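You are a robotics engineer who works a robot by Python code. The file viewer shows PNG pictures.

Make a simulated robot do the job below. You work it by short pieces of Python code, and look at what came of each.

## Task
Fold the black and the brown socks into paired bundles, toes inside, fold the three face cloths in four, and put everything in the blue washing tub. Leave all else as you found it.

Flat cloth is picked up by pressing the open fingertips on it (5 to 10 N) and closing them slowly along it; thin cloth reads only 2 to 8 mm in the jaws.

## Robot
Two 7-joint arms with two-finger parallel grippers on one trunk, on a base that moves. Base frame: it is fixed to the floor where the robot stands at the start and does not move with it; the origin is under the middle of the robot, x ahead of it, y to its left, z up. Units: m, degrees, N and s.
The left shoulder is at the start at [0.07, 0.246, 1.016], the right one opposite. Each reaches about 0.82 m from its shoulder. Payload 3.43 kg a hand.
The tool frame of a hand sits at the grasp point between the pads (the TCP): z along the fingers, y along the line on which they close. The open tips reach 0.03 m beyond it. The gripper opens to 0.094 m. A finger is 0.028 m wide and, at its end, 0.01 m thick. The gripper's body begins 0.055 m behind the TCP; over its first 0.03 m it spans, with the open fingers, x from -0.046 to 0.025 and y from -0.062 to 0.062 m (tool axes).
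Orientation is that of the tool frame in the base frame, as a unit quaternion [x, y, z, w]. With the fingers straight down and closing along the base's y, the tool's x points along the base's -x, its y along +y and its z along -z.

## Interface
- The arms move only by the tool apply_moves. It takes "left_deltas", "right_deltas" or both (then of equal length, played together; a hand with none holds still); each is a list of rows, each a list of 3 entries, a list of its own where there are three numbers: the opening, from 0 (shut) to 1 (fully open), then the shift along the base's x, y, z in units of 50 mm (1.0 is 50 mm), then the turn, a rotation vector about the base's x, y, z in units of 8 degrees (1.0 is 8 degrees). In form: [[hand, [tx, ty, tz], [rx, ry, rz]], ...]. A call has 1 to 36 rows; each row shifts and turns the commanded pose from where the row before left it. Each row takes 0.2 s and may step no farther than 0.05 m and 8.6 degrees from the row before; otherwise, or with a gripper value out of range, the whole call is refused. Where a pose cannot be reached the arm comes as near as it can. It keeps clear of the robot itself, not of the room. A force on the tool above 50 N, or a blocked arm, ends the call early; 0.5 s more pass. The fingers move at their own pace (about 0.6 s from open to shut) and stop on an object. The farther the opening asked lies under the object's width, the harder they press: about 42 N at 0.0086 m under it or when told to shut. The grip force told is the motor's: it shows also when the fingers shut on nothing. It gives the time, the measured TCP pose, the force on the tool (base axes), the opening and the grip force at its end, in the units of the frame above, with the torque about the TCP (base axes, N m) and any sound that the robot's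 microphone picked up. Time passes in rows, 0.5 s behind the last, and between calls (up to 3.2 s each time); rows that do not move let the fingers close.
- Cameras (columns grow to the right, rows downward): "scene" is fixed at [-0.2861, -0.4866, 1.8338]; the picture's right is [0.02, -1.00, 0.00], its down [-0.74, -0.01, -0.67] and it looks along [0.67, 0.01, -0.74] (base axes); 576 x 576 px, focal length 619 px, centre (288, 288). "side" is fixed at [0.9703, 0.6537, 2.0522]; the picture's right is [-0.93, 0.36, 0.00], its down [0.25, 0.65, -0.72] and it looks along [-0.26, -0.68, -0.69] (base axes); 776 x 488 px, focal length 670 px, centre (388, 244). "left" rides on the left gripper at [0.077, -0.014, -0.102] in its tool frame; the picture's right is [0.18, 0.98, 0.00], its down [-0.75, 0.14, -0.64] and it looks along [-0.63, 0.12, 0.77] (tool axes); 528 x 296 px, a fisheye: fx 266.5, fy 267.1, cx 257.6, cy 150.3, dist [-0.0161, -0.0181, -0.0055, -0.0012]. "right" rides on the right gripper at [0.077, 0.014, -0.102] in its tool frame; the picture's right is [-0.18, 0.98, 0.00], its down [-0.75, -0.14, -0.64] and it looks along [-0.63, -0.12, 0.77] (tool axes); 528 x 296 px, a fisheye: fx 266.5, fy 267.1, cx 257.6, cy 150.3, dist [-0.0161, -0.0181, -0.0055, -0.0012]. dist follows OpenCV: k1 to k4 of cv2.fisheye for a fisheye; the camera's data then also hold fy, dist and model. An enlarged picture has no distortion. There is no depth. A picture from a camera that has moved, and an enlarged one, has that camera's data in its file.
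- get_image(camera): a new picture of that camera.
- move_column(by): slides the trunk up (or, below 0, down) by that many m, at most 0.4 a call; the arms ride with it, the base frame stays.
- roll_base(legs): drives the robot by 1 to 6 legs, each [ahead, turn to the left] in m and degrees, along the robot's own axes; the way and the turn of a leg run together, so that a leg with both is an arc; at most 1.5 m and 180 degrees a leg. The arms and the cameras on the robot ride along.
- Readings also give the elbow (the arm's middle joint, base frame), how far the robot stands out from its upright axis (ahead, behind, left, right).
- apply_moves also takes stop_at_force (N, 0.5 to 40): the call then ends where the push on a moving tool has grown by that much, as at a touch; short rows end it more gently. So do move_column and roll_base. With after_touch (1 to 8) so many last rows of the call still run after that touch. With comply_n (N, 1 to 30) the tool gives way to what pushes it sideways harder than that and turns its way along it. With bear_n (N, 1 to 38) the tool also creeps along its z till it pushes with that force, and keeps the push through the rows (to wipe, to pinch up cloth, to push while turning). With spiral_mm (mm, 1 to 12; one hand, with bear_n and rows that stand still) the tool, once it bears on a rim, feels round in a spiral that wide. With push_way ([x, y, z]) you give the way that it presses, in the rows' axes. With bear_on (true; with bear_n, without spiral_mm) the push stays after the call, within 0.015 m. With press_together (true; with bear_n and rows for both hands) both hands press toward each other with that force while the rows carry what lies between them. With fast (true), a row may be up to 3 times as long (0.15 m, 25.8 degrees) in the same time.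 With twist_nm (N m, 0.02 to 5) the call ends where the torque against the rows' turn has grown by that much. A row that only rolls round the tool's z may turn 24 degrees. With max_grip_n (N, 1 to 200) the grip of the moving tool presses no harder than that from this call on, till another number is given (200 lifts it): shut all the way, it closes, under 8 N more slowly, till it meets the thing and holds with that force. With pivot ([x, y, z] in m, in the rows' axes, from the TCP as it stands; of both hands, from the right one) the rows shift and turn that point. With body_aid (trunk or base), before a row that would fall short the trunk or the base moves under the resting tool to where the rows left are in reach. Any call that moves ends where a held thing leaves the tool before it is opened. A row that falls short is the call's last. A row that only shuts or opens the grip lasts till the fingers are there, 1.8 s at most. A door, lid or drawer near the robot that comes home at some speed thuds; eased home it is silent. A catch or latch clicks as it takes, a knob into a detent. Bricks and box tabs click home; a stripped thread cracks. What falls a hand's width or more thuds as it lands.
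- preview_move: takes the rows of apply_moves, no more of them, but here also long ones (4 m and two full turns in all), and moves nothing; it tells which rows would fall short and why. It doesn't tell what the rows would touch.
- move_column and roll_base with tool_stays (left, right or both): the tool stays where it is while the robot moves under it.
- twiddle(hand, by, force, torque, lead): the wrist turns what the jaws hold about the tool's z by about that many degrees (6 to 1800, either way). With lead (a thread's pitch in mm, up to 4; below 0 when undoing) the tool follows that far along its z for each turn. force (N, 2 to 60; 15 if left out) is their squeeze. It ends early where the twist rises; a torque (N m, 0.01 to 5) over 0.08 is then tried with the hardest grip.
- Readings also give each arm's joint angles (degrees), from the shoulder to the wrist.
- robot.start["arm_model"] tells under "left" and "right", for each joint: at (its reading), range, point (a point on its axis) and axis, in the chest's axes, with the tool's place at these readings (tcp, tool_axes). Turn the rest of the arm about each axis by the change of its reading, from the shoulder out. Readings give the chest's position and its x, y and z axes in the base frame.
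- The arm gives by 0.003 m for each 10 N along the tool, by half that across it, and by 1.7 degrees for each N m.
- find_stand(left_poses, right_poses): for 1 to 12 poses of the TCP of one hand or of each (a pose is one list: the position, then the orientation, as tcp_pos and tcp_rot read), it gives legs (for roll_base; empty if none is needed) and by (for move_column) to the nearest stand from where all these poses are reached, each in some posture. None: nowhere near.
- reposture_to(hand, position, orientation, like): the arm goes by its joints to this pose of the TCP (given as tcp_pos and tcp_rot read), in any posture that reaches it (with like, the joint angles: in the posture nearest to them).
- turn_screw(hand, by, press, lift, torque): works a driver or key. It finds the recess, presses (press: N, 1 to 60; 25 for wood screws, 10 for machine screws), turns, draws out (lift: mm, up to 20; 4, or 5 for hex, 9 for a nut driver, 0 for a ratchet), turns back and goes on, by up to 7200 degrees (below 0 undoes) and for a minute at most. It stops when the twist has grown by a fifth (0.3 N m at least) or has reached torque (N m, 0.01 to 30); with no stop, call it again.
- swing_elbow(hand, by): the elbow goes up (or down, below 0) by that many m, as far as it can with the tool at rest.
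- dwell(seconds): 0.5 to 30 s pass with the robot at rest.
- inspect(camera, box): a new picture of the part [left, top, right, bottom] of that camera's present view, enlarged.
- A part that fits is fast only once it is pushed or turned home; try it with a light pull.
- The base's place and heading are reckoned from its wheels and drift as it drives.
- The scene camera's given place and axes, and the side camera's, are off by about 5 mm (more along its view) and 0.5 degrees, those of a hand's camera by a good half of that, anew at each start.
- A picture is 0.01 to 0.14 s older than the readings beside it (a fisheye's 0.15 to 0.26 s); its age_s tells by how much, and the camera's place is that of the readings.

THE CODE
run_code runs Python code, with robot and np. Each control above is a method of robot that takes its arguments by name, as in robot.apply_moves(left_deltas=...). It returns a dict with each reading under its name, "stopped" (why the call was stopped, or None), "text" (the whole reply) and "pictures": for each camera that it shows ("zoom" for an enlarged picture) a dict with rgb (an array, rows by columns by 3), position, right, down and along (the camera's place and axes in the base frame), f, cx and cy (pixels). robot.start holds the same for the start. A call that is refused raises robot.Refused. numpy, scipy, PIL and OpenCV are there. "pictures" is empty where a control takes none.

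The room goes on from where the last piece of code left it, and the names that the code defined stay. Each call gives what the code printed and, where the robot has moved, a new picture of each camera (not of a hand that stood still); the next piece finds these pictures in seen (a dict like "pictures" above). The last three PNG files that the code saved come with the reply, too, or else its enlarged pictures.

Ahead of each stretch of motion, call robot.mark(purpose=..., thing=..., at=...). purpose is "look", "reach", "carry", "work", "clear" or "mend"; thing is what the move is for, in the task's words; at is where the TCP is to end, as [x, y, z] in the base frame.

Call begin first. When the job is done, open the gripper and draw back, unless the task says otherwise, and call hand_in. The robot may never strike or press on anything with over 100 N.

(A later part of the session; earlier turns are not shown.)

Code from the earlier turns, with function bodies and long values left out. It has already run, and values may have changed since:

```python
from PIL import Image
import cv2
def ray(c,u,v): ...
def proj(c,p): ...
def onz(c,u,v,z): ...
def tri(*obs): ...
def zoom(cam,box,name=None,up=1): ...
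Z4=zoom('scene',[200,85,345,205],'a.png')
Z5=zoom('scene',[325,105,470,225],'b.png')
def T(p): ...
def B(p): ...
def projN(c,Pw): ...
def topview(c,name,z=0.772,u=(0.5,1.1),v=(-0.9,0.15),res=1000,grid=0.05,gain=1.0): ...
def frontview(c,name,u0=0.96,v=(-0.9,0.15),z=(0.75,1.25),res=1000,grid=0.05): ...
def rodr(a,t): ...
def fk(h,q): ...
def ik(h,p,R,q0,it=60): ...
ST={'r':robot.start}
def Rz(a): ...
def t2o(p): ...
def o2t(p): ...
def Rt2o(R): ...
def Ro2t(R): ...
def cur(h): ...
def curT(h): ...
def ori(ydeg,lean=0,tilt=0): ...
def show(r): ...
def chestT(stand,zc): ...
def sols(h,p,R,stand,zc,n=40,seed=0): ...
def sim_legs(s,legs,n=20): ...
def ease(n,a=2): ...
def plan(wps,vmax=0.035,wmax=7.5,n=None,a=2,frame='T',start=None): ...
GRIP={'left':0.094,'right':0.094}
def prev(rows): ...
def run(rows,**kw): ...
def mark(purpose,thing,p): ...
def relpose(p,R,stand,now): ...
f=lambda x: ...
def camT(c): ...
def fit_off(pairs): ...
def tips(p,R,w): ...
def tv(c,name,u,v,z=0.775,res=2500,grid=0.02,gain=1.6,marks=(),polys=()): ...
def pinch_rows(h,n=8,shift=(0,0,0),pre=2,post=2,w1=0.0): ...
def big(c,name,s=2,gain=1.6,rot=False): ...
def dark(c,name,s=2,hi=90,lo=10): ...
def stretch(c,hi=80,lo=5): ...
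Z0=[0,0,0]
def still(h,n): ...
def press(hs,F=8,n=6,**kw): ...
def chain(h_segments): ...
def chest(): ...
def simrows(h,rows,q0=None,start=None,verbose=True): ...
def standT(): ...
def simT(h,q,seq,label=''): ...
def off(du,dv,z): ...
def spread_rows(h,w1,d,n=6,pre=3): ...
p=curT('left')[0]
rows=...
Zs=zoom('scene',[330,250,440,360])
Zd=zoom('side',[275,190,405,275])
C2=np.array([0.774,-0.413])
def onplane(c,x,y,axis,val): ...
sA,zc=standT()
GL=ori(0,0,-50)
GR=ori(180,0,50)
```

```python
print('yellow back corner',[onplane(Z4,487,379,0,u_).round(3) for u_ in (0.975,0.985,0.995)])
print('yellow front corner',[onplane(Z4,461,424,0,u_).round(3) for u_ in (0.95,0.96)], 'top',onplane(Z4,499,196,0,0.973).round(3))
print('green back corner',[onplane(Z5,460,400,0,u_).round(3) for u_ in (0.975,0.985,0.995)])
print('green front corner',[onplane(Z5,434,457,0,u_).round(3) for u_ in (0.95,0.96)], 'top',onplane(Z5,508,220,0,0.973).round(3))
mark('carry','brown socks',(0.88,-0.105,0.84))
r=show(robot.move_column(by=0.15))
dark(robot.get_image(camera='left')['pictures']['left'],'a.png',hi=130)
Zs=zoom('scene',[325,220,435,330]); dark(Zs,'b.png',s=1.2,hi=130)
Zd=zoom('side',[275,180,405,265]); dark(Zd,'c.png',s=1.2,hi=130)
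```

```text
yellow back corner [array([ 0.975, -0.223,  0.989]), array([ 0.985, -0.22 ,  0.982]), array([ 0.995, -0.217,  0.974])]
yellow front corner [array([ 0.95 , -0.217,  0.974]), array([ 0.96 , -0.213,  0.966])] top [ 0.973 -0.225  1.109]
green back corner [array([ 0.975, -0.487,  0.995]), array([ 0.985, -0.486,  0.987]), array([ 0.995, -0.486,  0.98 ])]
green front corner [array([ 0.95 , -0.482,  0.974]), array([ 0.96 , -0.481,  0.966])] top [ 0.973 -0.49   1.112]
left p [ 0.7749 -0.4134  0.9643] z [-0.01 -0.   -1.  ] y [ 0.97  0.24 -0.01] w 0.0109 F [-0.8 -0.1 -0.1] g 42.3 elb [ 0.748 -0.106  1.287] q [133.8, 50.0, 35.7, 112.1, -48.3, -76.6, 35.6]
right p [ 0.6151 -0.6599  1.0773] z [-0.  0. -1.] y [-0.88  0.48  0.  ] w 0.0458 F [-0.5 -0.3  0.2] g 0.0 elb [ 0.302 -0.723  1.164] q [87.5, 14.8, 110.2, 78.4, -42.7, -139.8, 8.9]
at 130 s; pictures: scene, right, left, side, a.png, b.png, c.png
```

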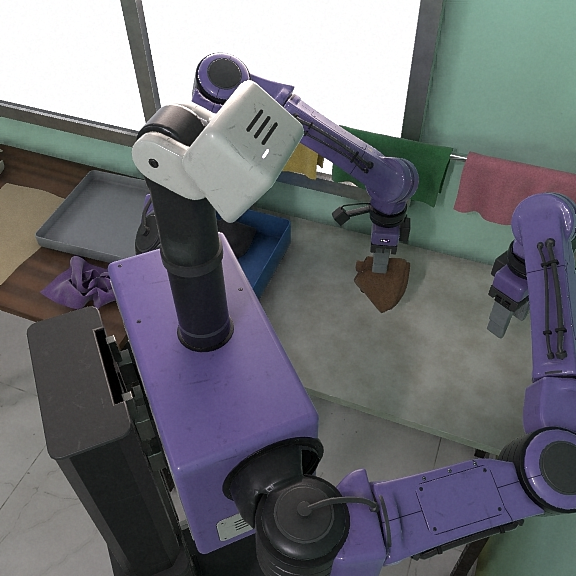

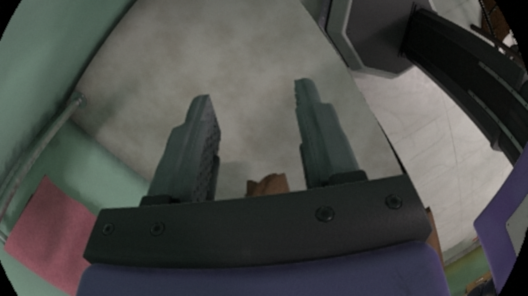

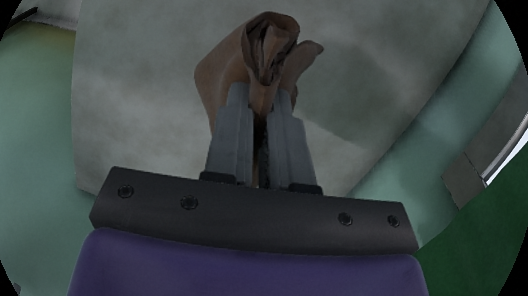

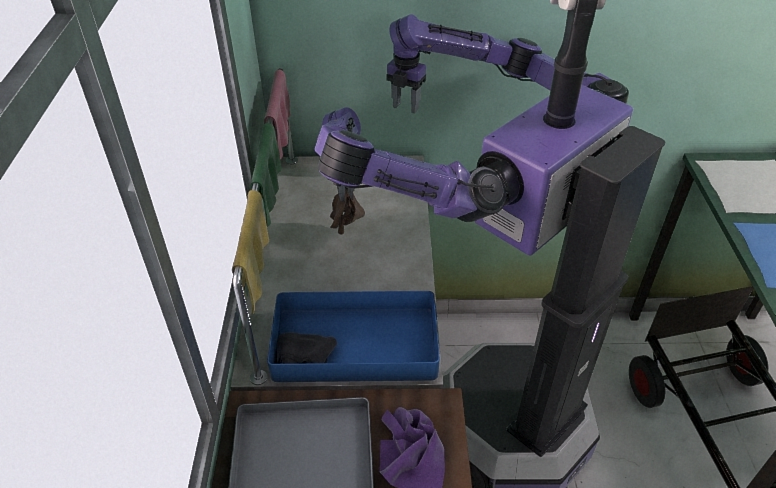

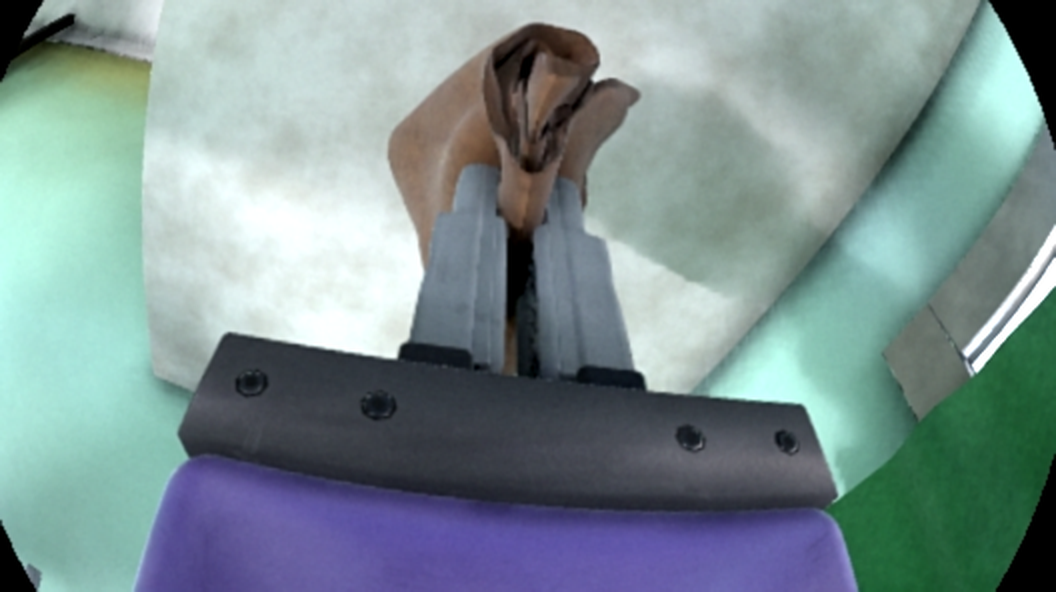

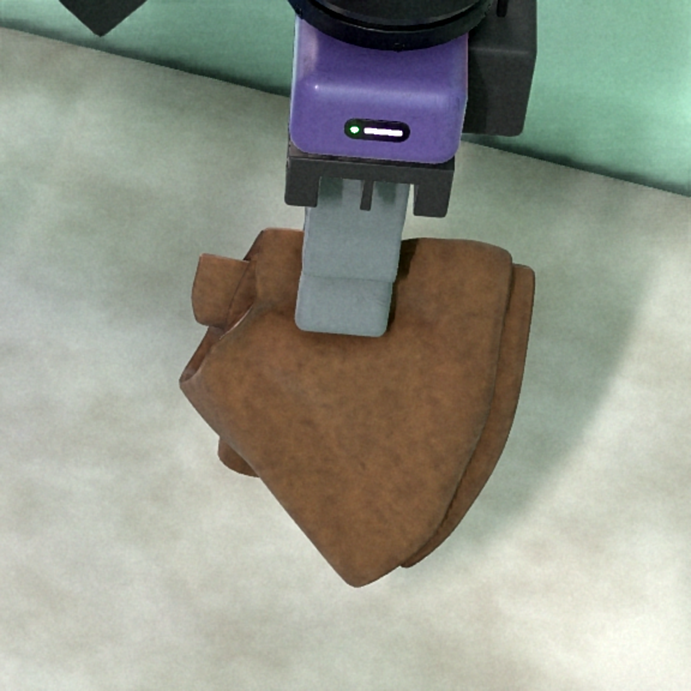

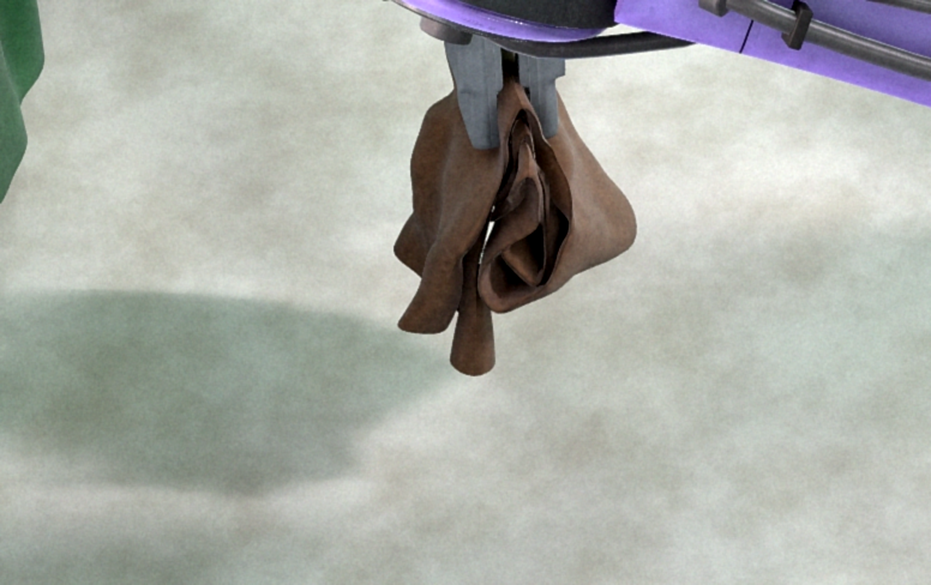

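```python
sA,zc=standT(); legs=[[0.03,45.0]]
sB=sim_legs(sA,legs)[-1]; print(sB)
pl1,Rl1=relpose((0.772,-0.10,0.99),ori(0),sB,sA); print(pl1)
rows=plan({'left':[(pl1,Rl1,0)]},vmax=0.02,wmax=8); simrows('left',rows['left'])
run(rows)
r=show(robot.roll_base(legs=legs)); print(standT(),r['stands out'])
HL=robot.get_image(camera='left')['pictures']['left'];HR=robot.get_image(camera='right')['pictures']['right']
tv(HL,'a.png',(0.52,1.04),(-0.3,0.1),z=0.843,res=1500,gain=1.3,polys=tips(*curT('left')))
tv(HR,'b.png',(0.52,1.06),(-0.5,0.1),z=0.843,res=1500,gain=1.3)
Zd=zoom('side',[250,230,450,395]);big(Zd,'c.png',s=1)
```

```text
[ 0.2875 -0.2744 -0.1958]
[ 0.7264 -0.4824  0.99  ]
left elbow min [ 0.748 -0.163  1.279] max [ 0.752 -0.108  1.286] end [ 0.752 -0.163  1.279] q [123.  41.  53. 107. -45. -84. -11.] err 0.0001
  > left joints allow a turn about the tool's z of: [180.0, -250.0]
left p [ 0.7255 -0.4816  0.9904] z [ 0. -0. -1.] y [ 0.71 -0.7   0.  ] w 0.0109 F [-0.6 -0.3  0. ] g 42.1 elb [ 0.751 -0.161  1.28 ] q [123.8, 41.7, 52.8, 107.8, -45.6, -84.1, -10.5]
right p [ 0.6152 -0.6602  1.0781] z [-0.  0. -1.] y [-0.88  0.48  0.  ] w 0.0458 F [-0.6 -0.   0. ] g 0.2 elb [ 0.302 -0.723  1.164] q [87.7, 14.8, 110.1, 78.3, -42.5, -139.9, 9.0]
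left p [ 0.7657 -0.0855  0.9905] z [ 0.01  0.   -1.  ] y [1.   0.03 0.01] w 0.0109 F [-0.6 -0.4  0.2] g 42.0 elb [0.55  0.152 1.28 ] q [123.7, 41.7, 52.8, 107.7, -45.5, -84.1, -10.9]
right p [ 0.819  -0.2886  1.0781] z [-0. -0. -1.] y [-0.95 -0.32  0.  ] w 0.0458 F [ 0.1 -0.5  0.4] g 0.0 elb [ 0.65  -0.56   1.164] q [87.7, 14.9, 110.2, 78.5, -42.6, -139.7, 8.4]
(array([ 0.2871, -0.274 ,  1.2042]), np.float64(1.1656)) [0.59, 0.27, 0.5, 0.37]
at 137 s; pictures: scene, right, left, side, a.png, b.png, c.png
```

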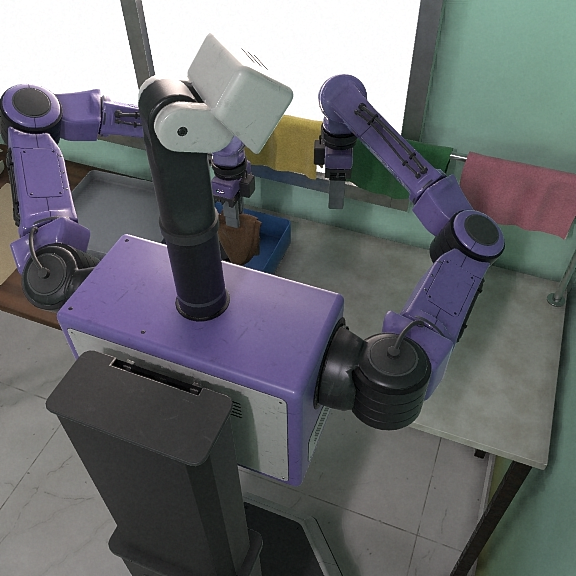

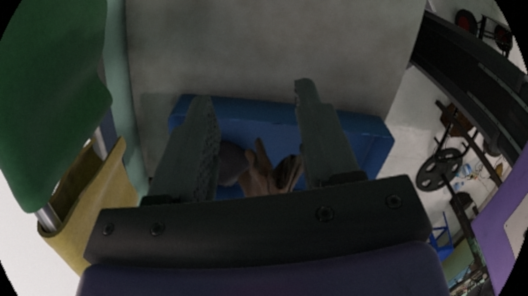

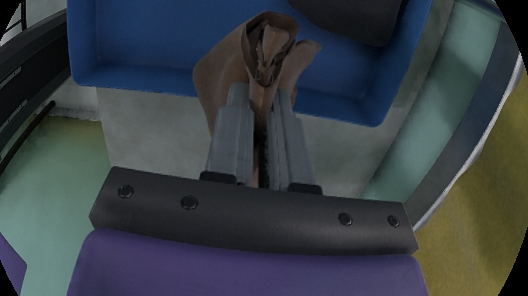

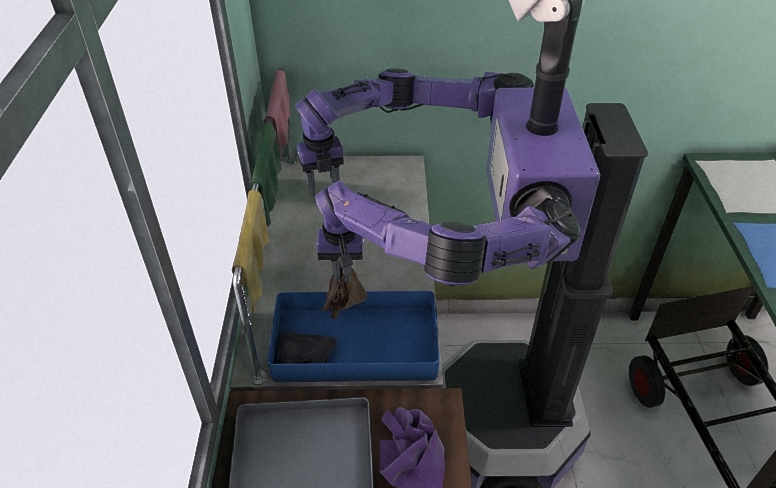

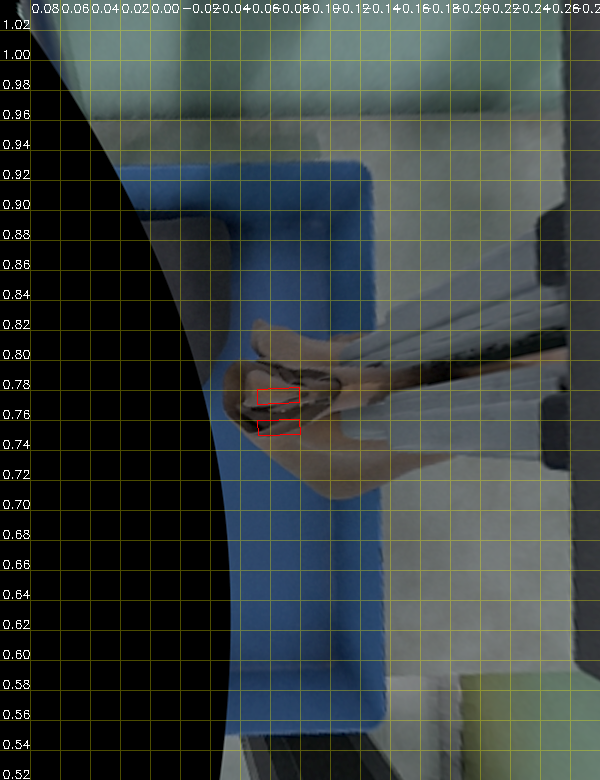

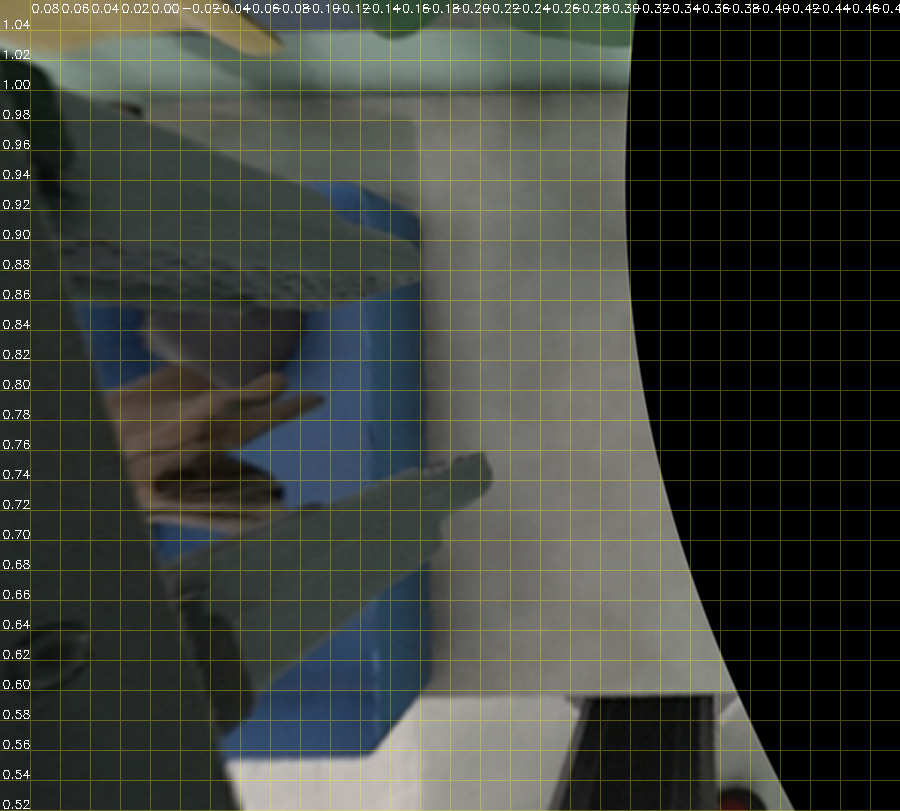

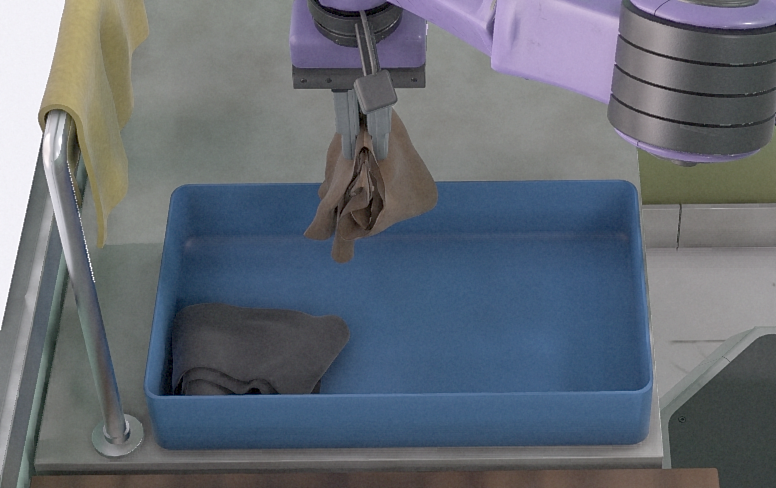

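```python
fit_off([((0.947,-0.161),(0.936,-0.149)),((0.562,-0.161),(0.553,-0.156))])
print(curT('left')[0])
wl=[((0.772,-0.102,0.935),ori(0),0),((0.783,-0.104,0.898),ori(0),0),((0.825,-0.104,0.88),ori(0),0),((0.867,-0.104,0.853),ori(0,0,-2),0),((0.892,-0.104,0.838),ori(0,0,-4),0)]
rows=plan({'left':wl},vmax=0.016); simrows('left',rows['left'])
mark('carry','brown socks',wl[-1][0])
r=run(rows)
dark(robot.get_image(camera='left')['pictures']['left'],'a.png',hi=130)
Zd=zoom('side',[250,275,400,385]);dark(Zd,'c.png',s=1.3,hi=130)
```

```text
res [[0.0009, -0.0003], [-0.0009, 0.0003]]
{'yaw': np.float64(-0.7571111490441818), 't': array([-0.0021,  0.0126,  0.    ])}
[ 0.7769 -0.0944  0.9905]
left elbow min [0.567 0.073 1.179] max [0.637 0.148 1.278] end [0.637 0.073 1.179] q [ 96.  25.  55.  73. -57. -69. -28.] err 0.0001
  > left joints allow a turn about the tool's z of: [150.0, -250.0]
left p [ 0.8918 -0.1039  0.8383] z [ 0.06 -0.   -1.  ] y [ 1.   -0.01  0.06] w 0.0109 F [-1.  -0.4  1.6] g 42.5 elb [0.637 0.071 1.18 ] q [96.5, 24.5, 54.7, 72.3, -56.6, -68.9, -28.9]
right p [ 0.8265 -0.2989  1.0782] z [-0. -0. -1.] y [-0.95 -0.3   0.  ] w 0.0458 F [ 0.1 -0.3  0.2] g 0.2 elb [ 0.653 -0.567  1.164] q [87.6, 14.9, 110.2, 78.5, -42.7, -139.7, 8.4]
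at 141 s; pictures: scene, left, side, a.png, c.png
```

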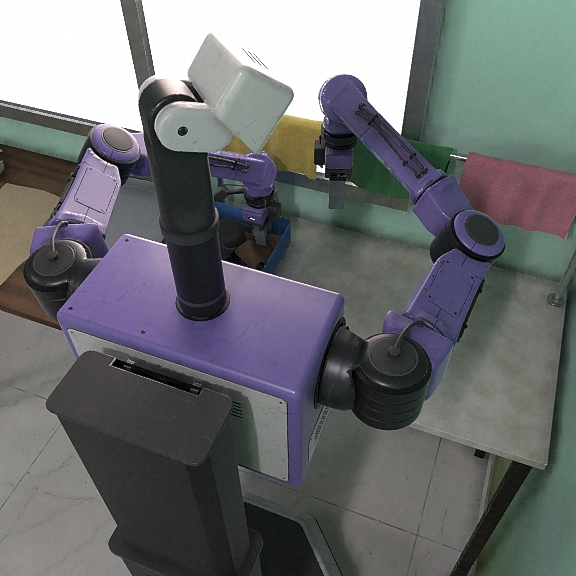

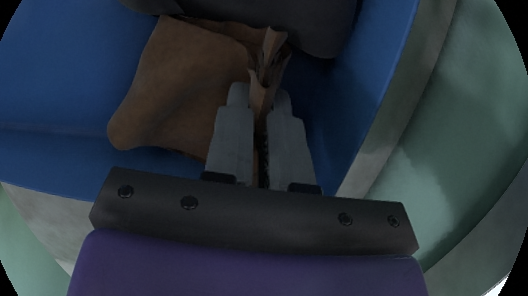

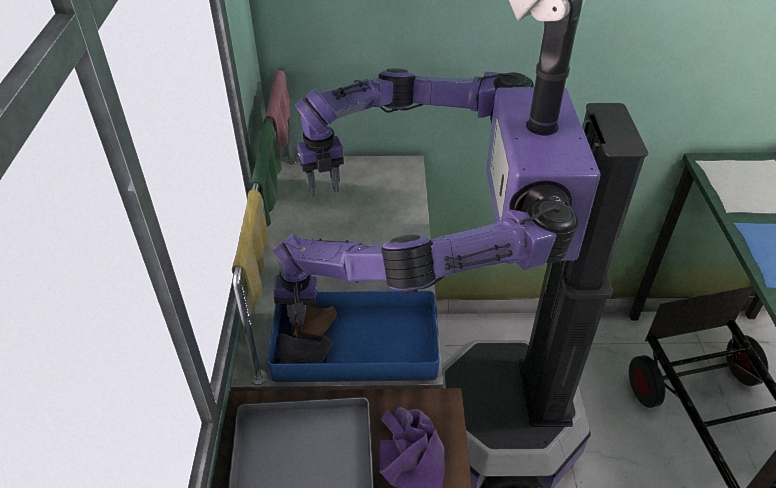

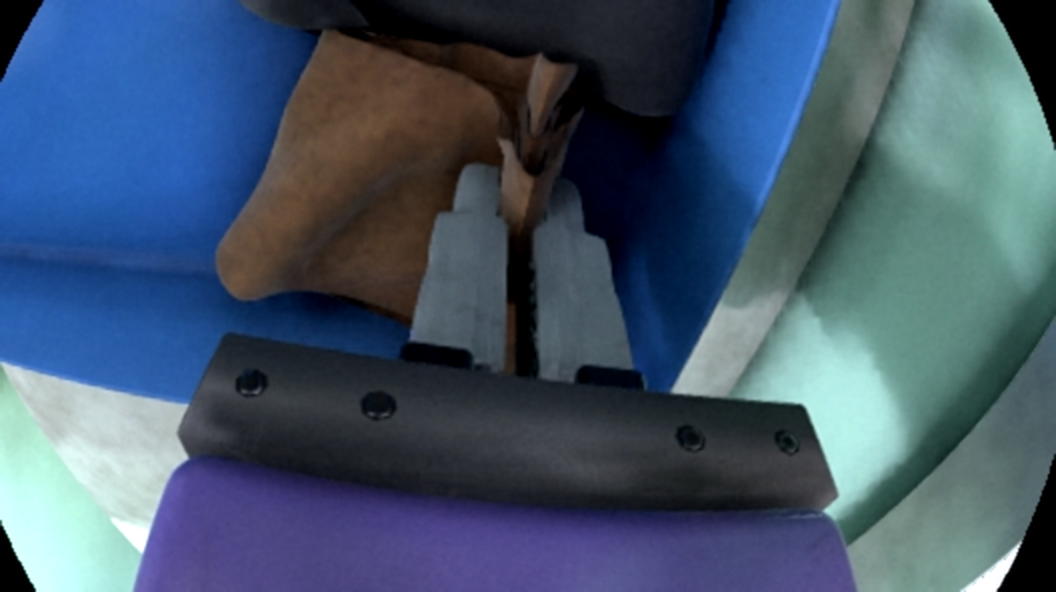

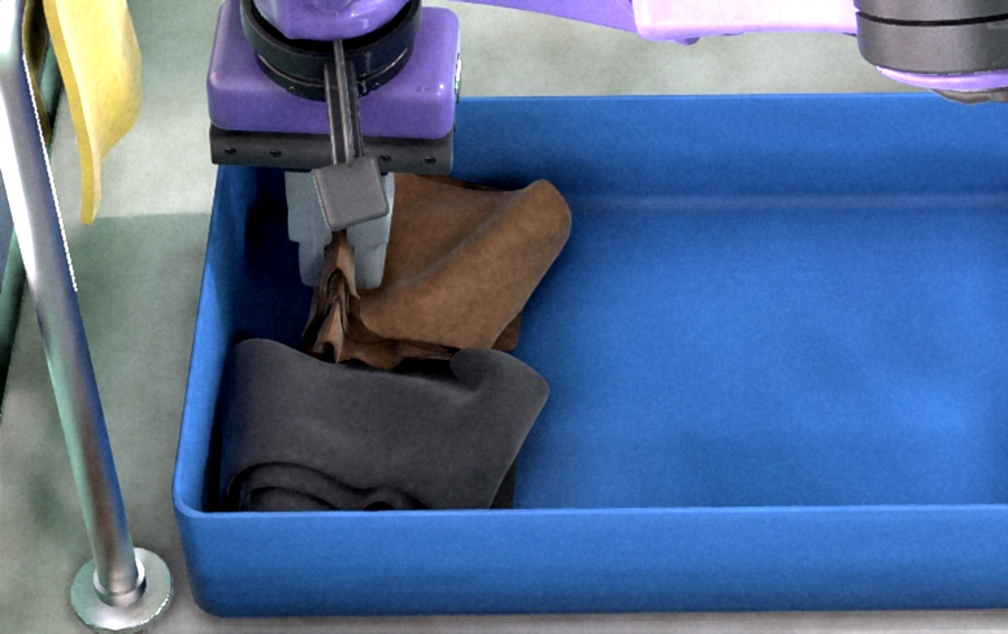

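```python
p=curT('left')[0]; pr,Rr0,_=curT('right')
GRIP['left']=0.010
TILT=50
GL=ori(0,0,-TILT);GR=ori(180,0,TILT); zt=GL[:,2]; print(zt,GR[:,2])
RAIL=np.array([0.971,0,1.098])
def railpose(v,back): return RAIL+[0,v,0]-zt*back
VL,VR=-0.022,-0.19
rows=chain([({'left':[(p+[0.012,0,0.0],None,0.036)],'right':[(None,None,0.046)]},dict(n=3,a=0)),
            ({'left':[(p+[0.012,0,0.03],ori(0,0,-8),0.036),((0.872,-0.09,0.93),ori(0,0,-14),0.04),((0.852,-0.05,1.06),ori(0,0,-32),0.044),(railpose(VL,0.105),GL,0.046)],
              'right':[(None,None,0.046),((0.83,-0.29,1.09),ori(195,0,8),0.046),((0.85,-0.245,1.135),ori(187,0,32),0.046),(railpose(VR,0.105),GR,0.046)]},dict(vmax=0.033))])
simrows('left',rows['left']);simrows('right',rows['right'])
pr_=robot.preview_move(left_deltas=rows['left'],right_deltas=rows['right']); print(pr_['text']); assert 'every row' in pr_['text']
mark('reach','yellow face cloth',railpose(VL,0.022))
r=run(rows)
HL=robot.get_image(camera='left')['pictures']['left'];HR=robot.get_image(camera='right')['pictures']['right']
big(HL,'a.png',gain=1.3);big(HR,'b.png',gain=1.3)
Zd=zoom('side',[215,170,365,390]);big(Zd,'c.png',s=1,gain=1.3)
```

```text
[ 0.766   0.     -0.6428] [ 0.766  -0.     -0.6428]
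left elbow min [0.495 0.063 1.174] max [0.64  0.202 1.289] end [0.495 0.202 1.289] q [138.  57.  54. 112. -88. -66. -12.] err 0.0002
right elbow min [ 0.652 -0.571  1.156] max [ 0.657 -0.493  1.175] end [ 0.655 -0.493  1.175] q [  90.    0.  111.   80. -104. -116.   16.] err 0.0002
every row is in reach
  > left joints allow a turn about the tool's z of: [160.0, -180.0]
  > right joints allow a turn about the tool's z of: [170.0, -190.0]
left p [ 0.8908 -0.0223  1.1652] z [ 0.77 -0.   -0.64] y [0.64 0.01 0.77] w 0.0448 F [-0.7 -1.3  0.3] g 0.0 elb [0.494 0.203 1.286] q [138.1, 57.0, 54.8, 112.0, -88.9, -66.0, -11.3]
right p [ 0.8907 -0.1898  1.1656] z [ 0.76 -0.   -0.64] y [-0.64  0.   -0.76] w 0.0458 F [-1.5  1.2 -1.4] g 0.1 elb [ 0.656 -0.493  1.176] q [90.2, 0.3, 110.2, 79.5, -103.6, -116.4, 16.8]
at 147 s; pictures: scene, right, left, side, a.png, b.png, c.png
```

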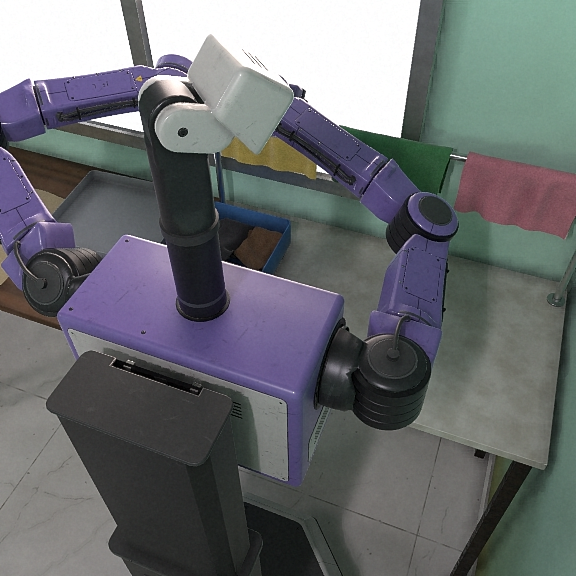

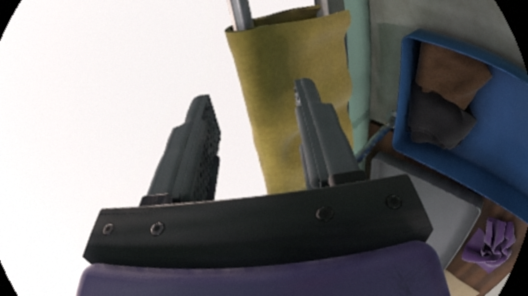

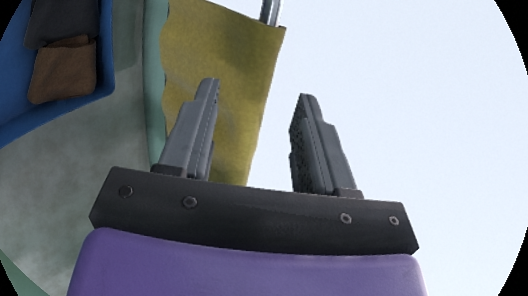

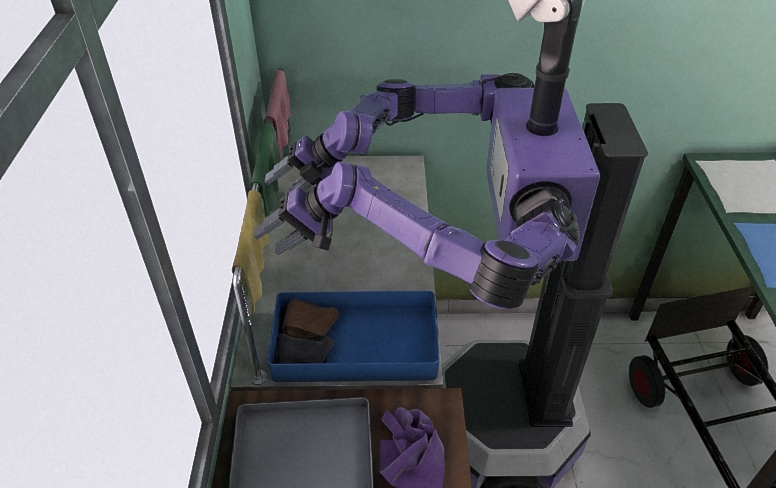

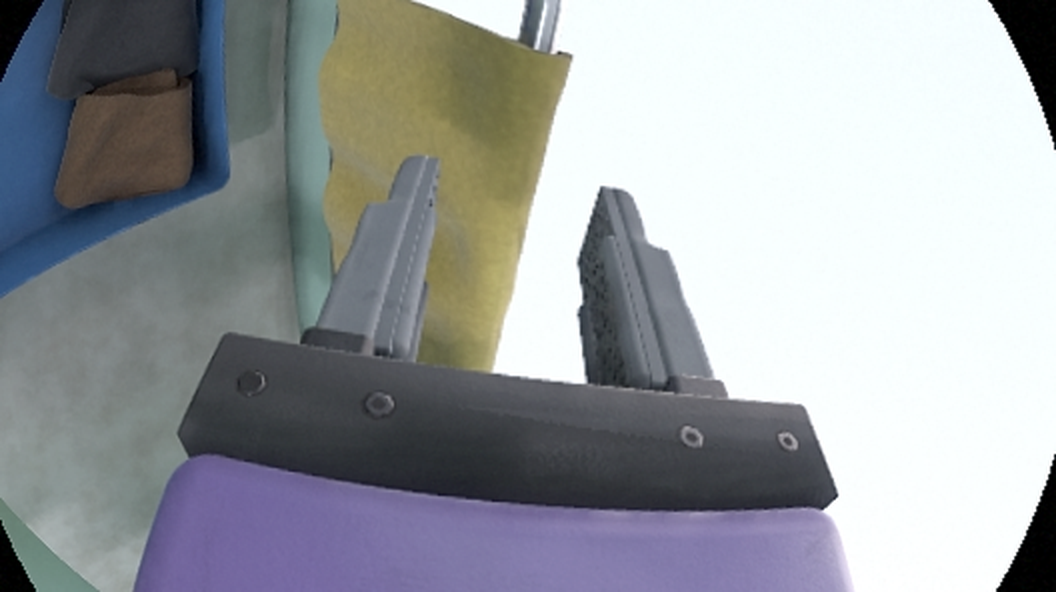

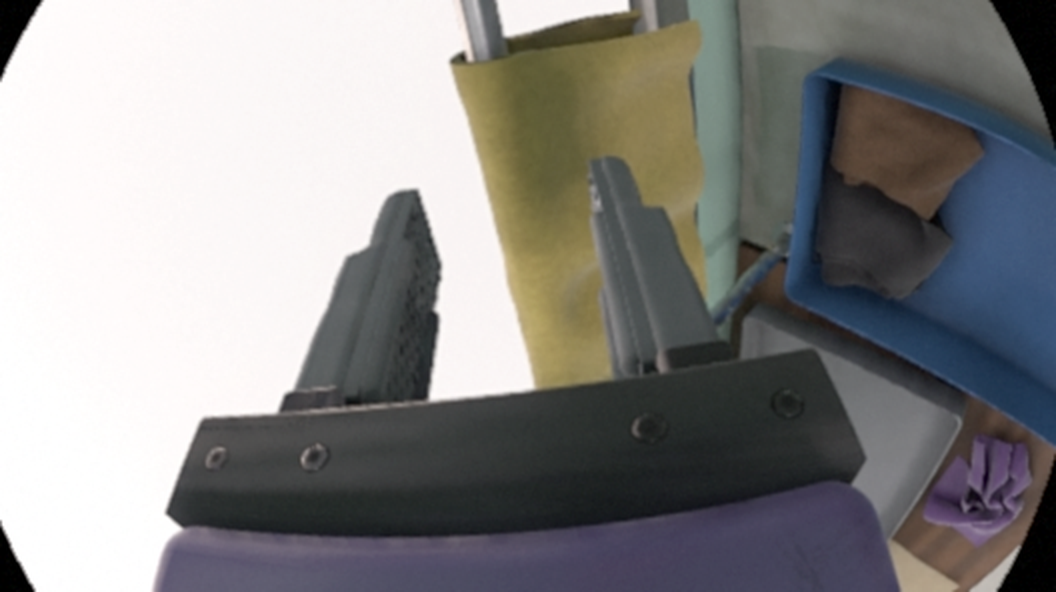

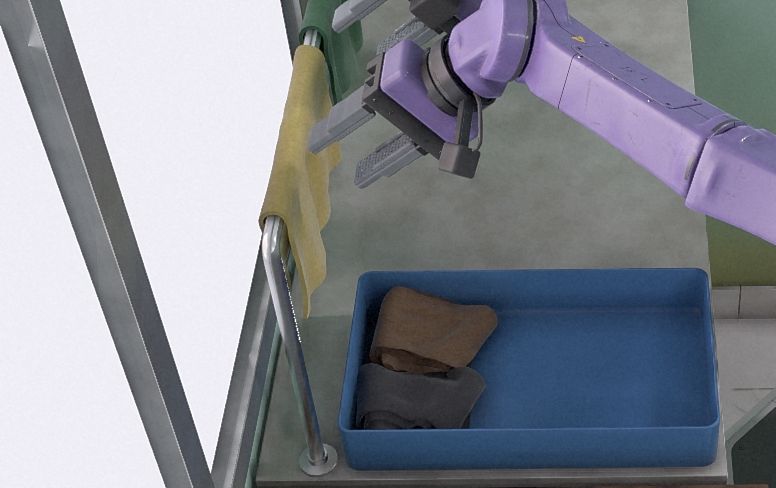

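```python
Zd=zoom('side',[225,165,325,290])
def overlay(c,name,pts=(),segs=(),s=2,gain=1.3):
    if c.get('model')=='fisheye': c=camT(c)
    im=(255*(c['rgb']/255.)**(1/gain)).astype(np.uint8); im=cv2.resize(im,None,fx=s,fy=s,interpolation=cv2.INTER_CUBIC)
    px=lambda p:tuple(int(round(x)) for x in proj(c,B(p))*s)
    for P_ in segs: cv2.polylines(im,[np.array([px(p) for p in P_])],False,(255,0,0),1)
    for p in pts: cv2.drawMarker(im,px(p),(0,255,255),cv2.MARKER_CROSS,10,1)
    Image.fromarray(im).save(name)
def tipsegs(h): return [np.vstack([t,t[:1]]) for t in tips(*curT(h))]
railline=lambda R_,v0,v1:[np.array([R_+[0,v,0] for v in np.linspace(v0,v1,30)])]
overlay(Zd,'c.png',segs=tipsegs('left')+tipsegs('right')+railline(RAIL,0.04,-0.3))
overlay(HL,'a.png',segs=tipsegs('left')+railline(RAIL,0.05,-0.3),pts=[RAIL+[0,0.012,0]])
overlay(HR,'b.png',segs=tipsegs('right')+railline(RAIL,0.0,-0.3),pts=[RAIL+[0,-0.224,0]])
```

```text
at 147 s; pictures: c.png, a.png, b.png
```

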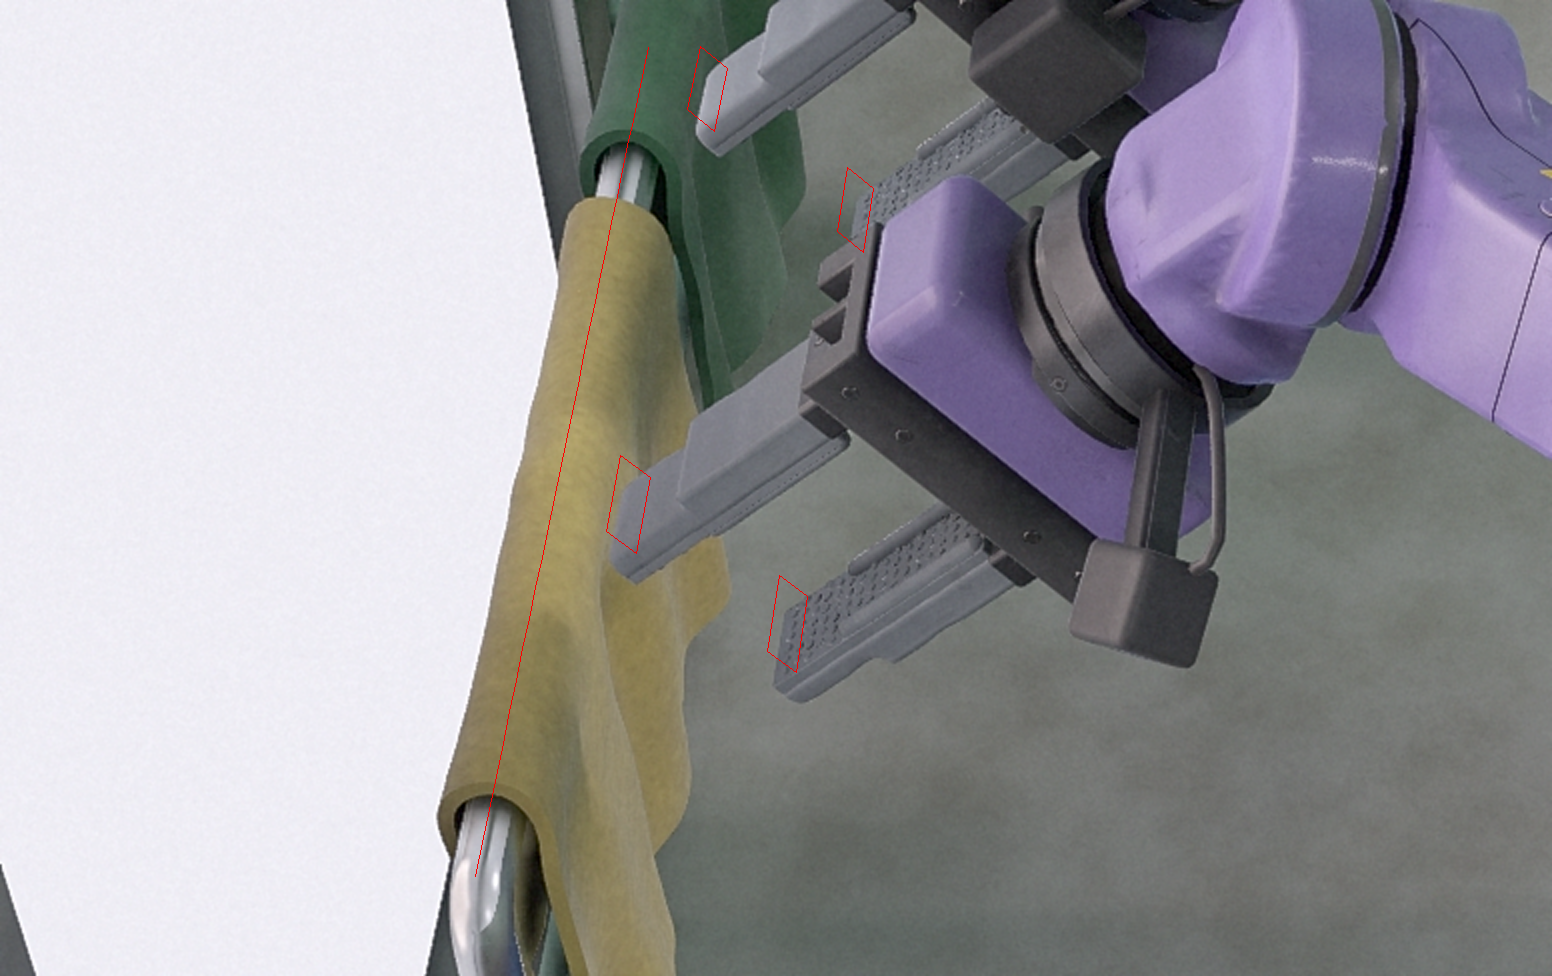

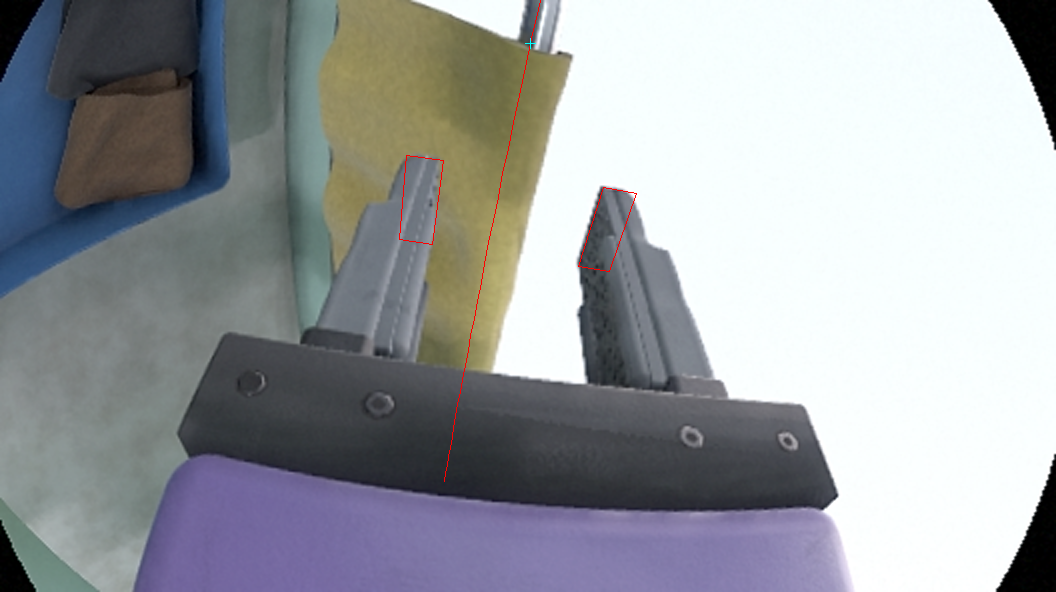

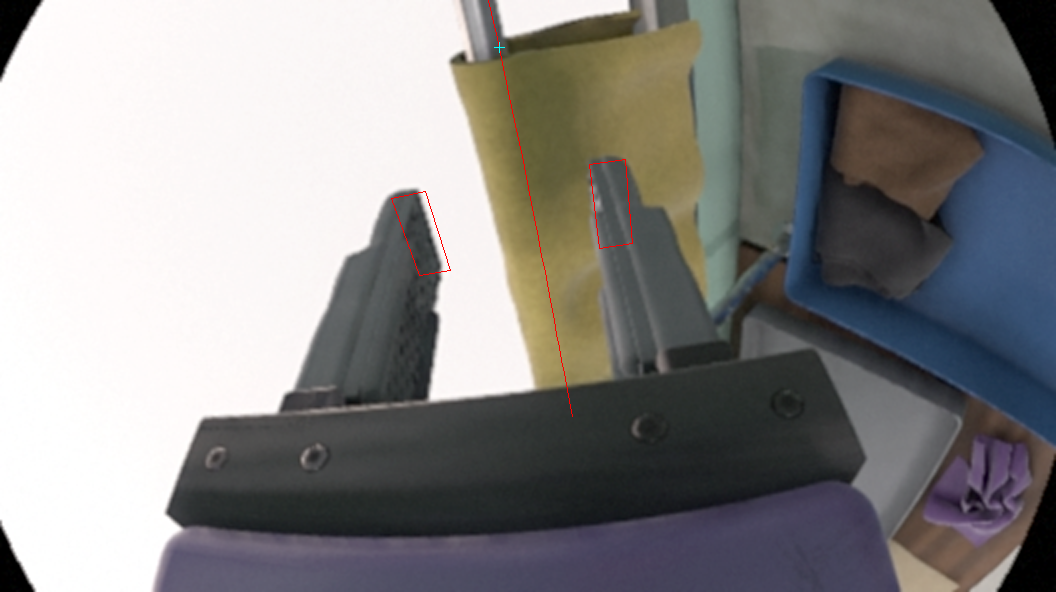

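```python
RAILL=np.array([0.974,0,1.101]);RAILR=np.array([0.972,0,1.102])
VL,VR=-0.024,-0.187
gl=RAILL+[0,VL,0]-zt*0.021; gr=RAILR+[0,VR,0]-zt*0.021
rows=plan({'left':[(gl-zt*0.035,GL,0.04),(gl,GL,0.04)],'right':[(gr-zt*0.035,GR,0.04),(gr,GR,0.04)]},vmax=0.014)
mark('reach','yellow face cloth',gl)
r=run(rows)
F0={h:T(r[h+'_force']) for h in ('left','right')}
mark('work','yellow face cloth',gl)
r=run({h:[[0.0,Z0,Z0]]*5 for h in ('left','right')},max_grip_n=9)
for h in ('left','right'): print(h,'dF tool',curT(h)[1].T@(T(r[h+'_force'])-F0[h]))
HL=robot.get_image(camera='left')['pictures']['left'];HR=robot.get_image(camera='right')['pictures']['right']
big(HL,'a.png',gain=1.3);big(HR,'b.png',gain=1.3)
Zd=zoom('side',[215,165,315,290]);big(Zd,'c.png',s=1,gain=1.3)
```

```text
> left joints allow a turn about the tool's z of: [160.0, -180.0]
  > right joints allow a turn about the tool's z of: [190.0, -180.0]
left p [ 0.9578 -0.0245  1.1142] z [ 0.77  0.   -0.64] y [0.64 0.   0.77] w 0.0416 F [-0.8 -1.4  1.2] g 0.0 elb [0.543 0.171 1.279] q [127.1, 47.8, 54.1, 98.5, -95.5, -55.3, -13.8]
right p [ 0.9561 -0.1871  1.1154] z [ 0.77  0.   -0.64] y [-0.64  0.   -0.77] w 0.0395 F [-1.   0.8 -1.2] g 0.1 elb [ 0.654 -0.476  1.163] q [88.0, -2.9, 105.9, 64.8, -114.6, -97.6, 4.2]
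  > left joints allow a turn about the tool's z of: [160.0, -180.0]
  > right joints allow a turn about the tool's z of: [190.0, -180.0]
left p [ 0.9564 -0.0243  1.1126] z [ 0.76  0.   -0.64] y [0.64 0.   0.76] w 0.022 F [-5.1 -2.   0.7] g 8.5 elb [0.543 0.172 1.279] q [127.2, 47.9, 54.0, 98.7, -95.2, -55.5, -13.9]
right p [ 0.9552 -0.1867  1.1145] z [ 0.77  0.   -0.64] y [-0.64 -0.   -0.77] w 0.0217 F [-2.6  0.  -1.2] g 7.9 elb [ 0.653 -0.475  1.163] q [88.0, -3.0, 105.9, 64.8, -114.2, -97.8, 4.2]
left dF tool [-0.629  -3.1837 -3.003 ]
right dF tool [ 0.7679  0.9825 -1.1725]
at 152 s; pictures: scene, right, left, side, a.png, b.png, c.png
```

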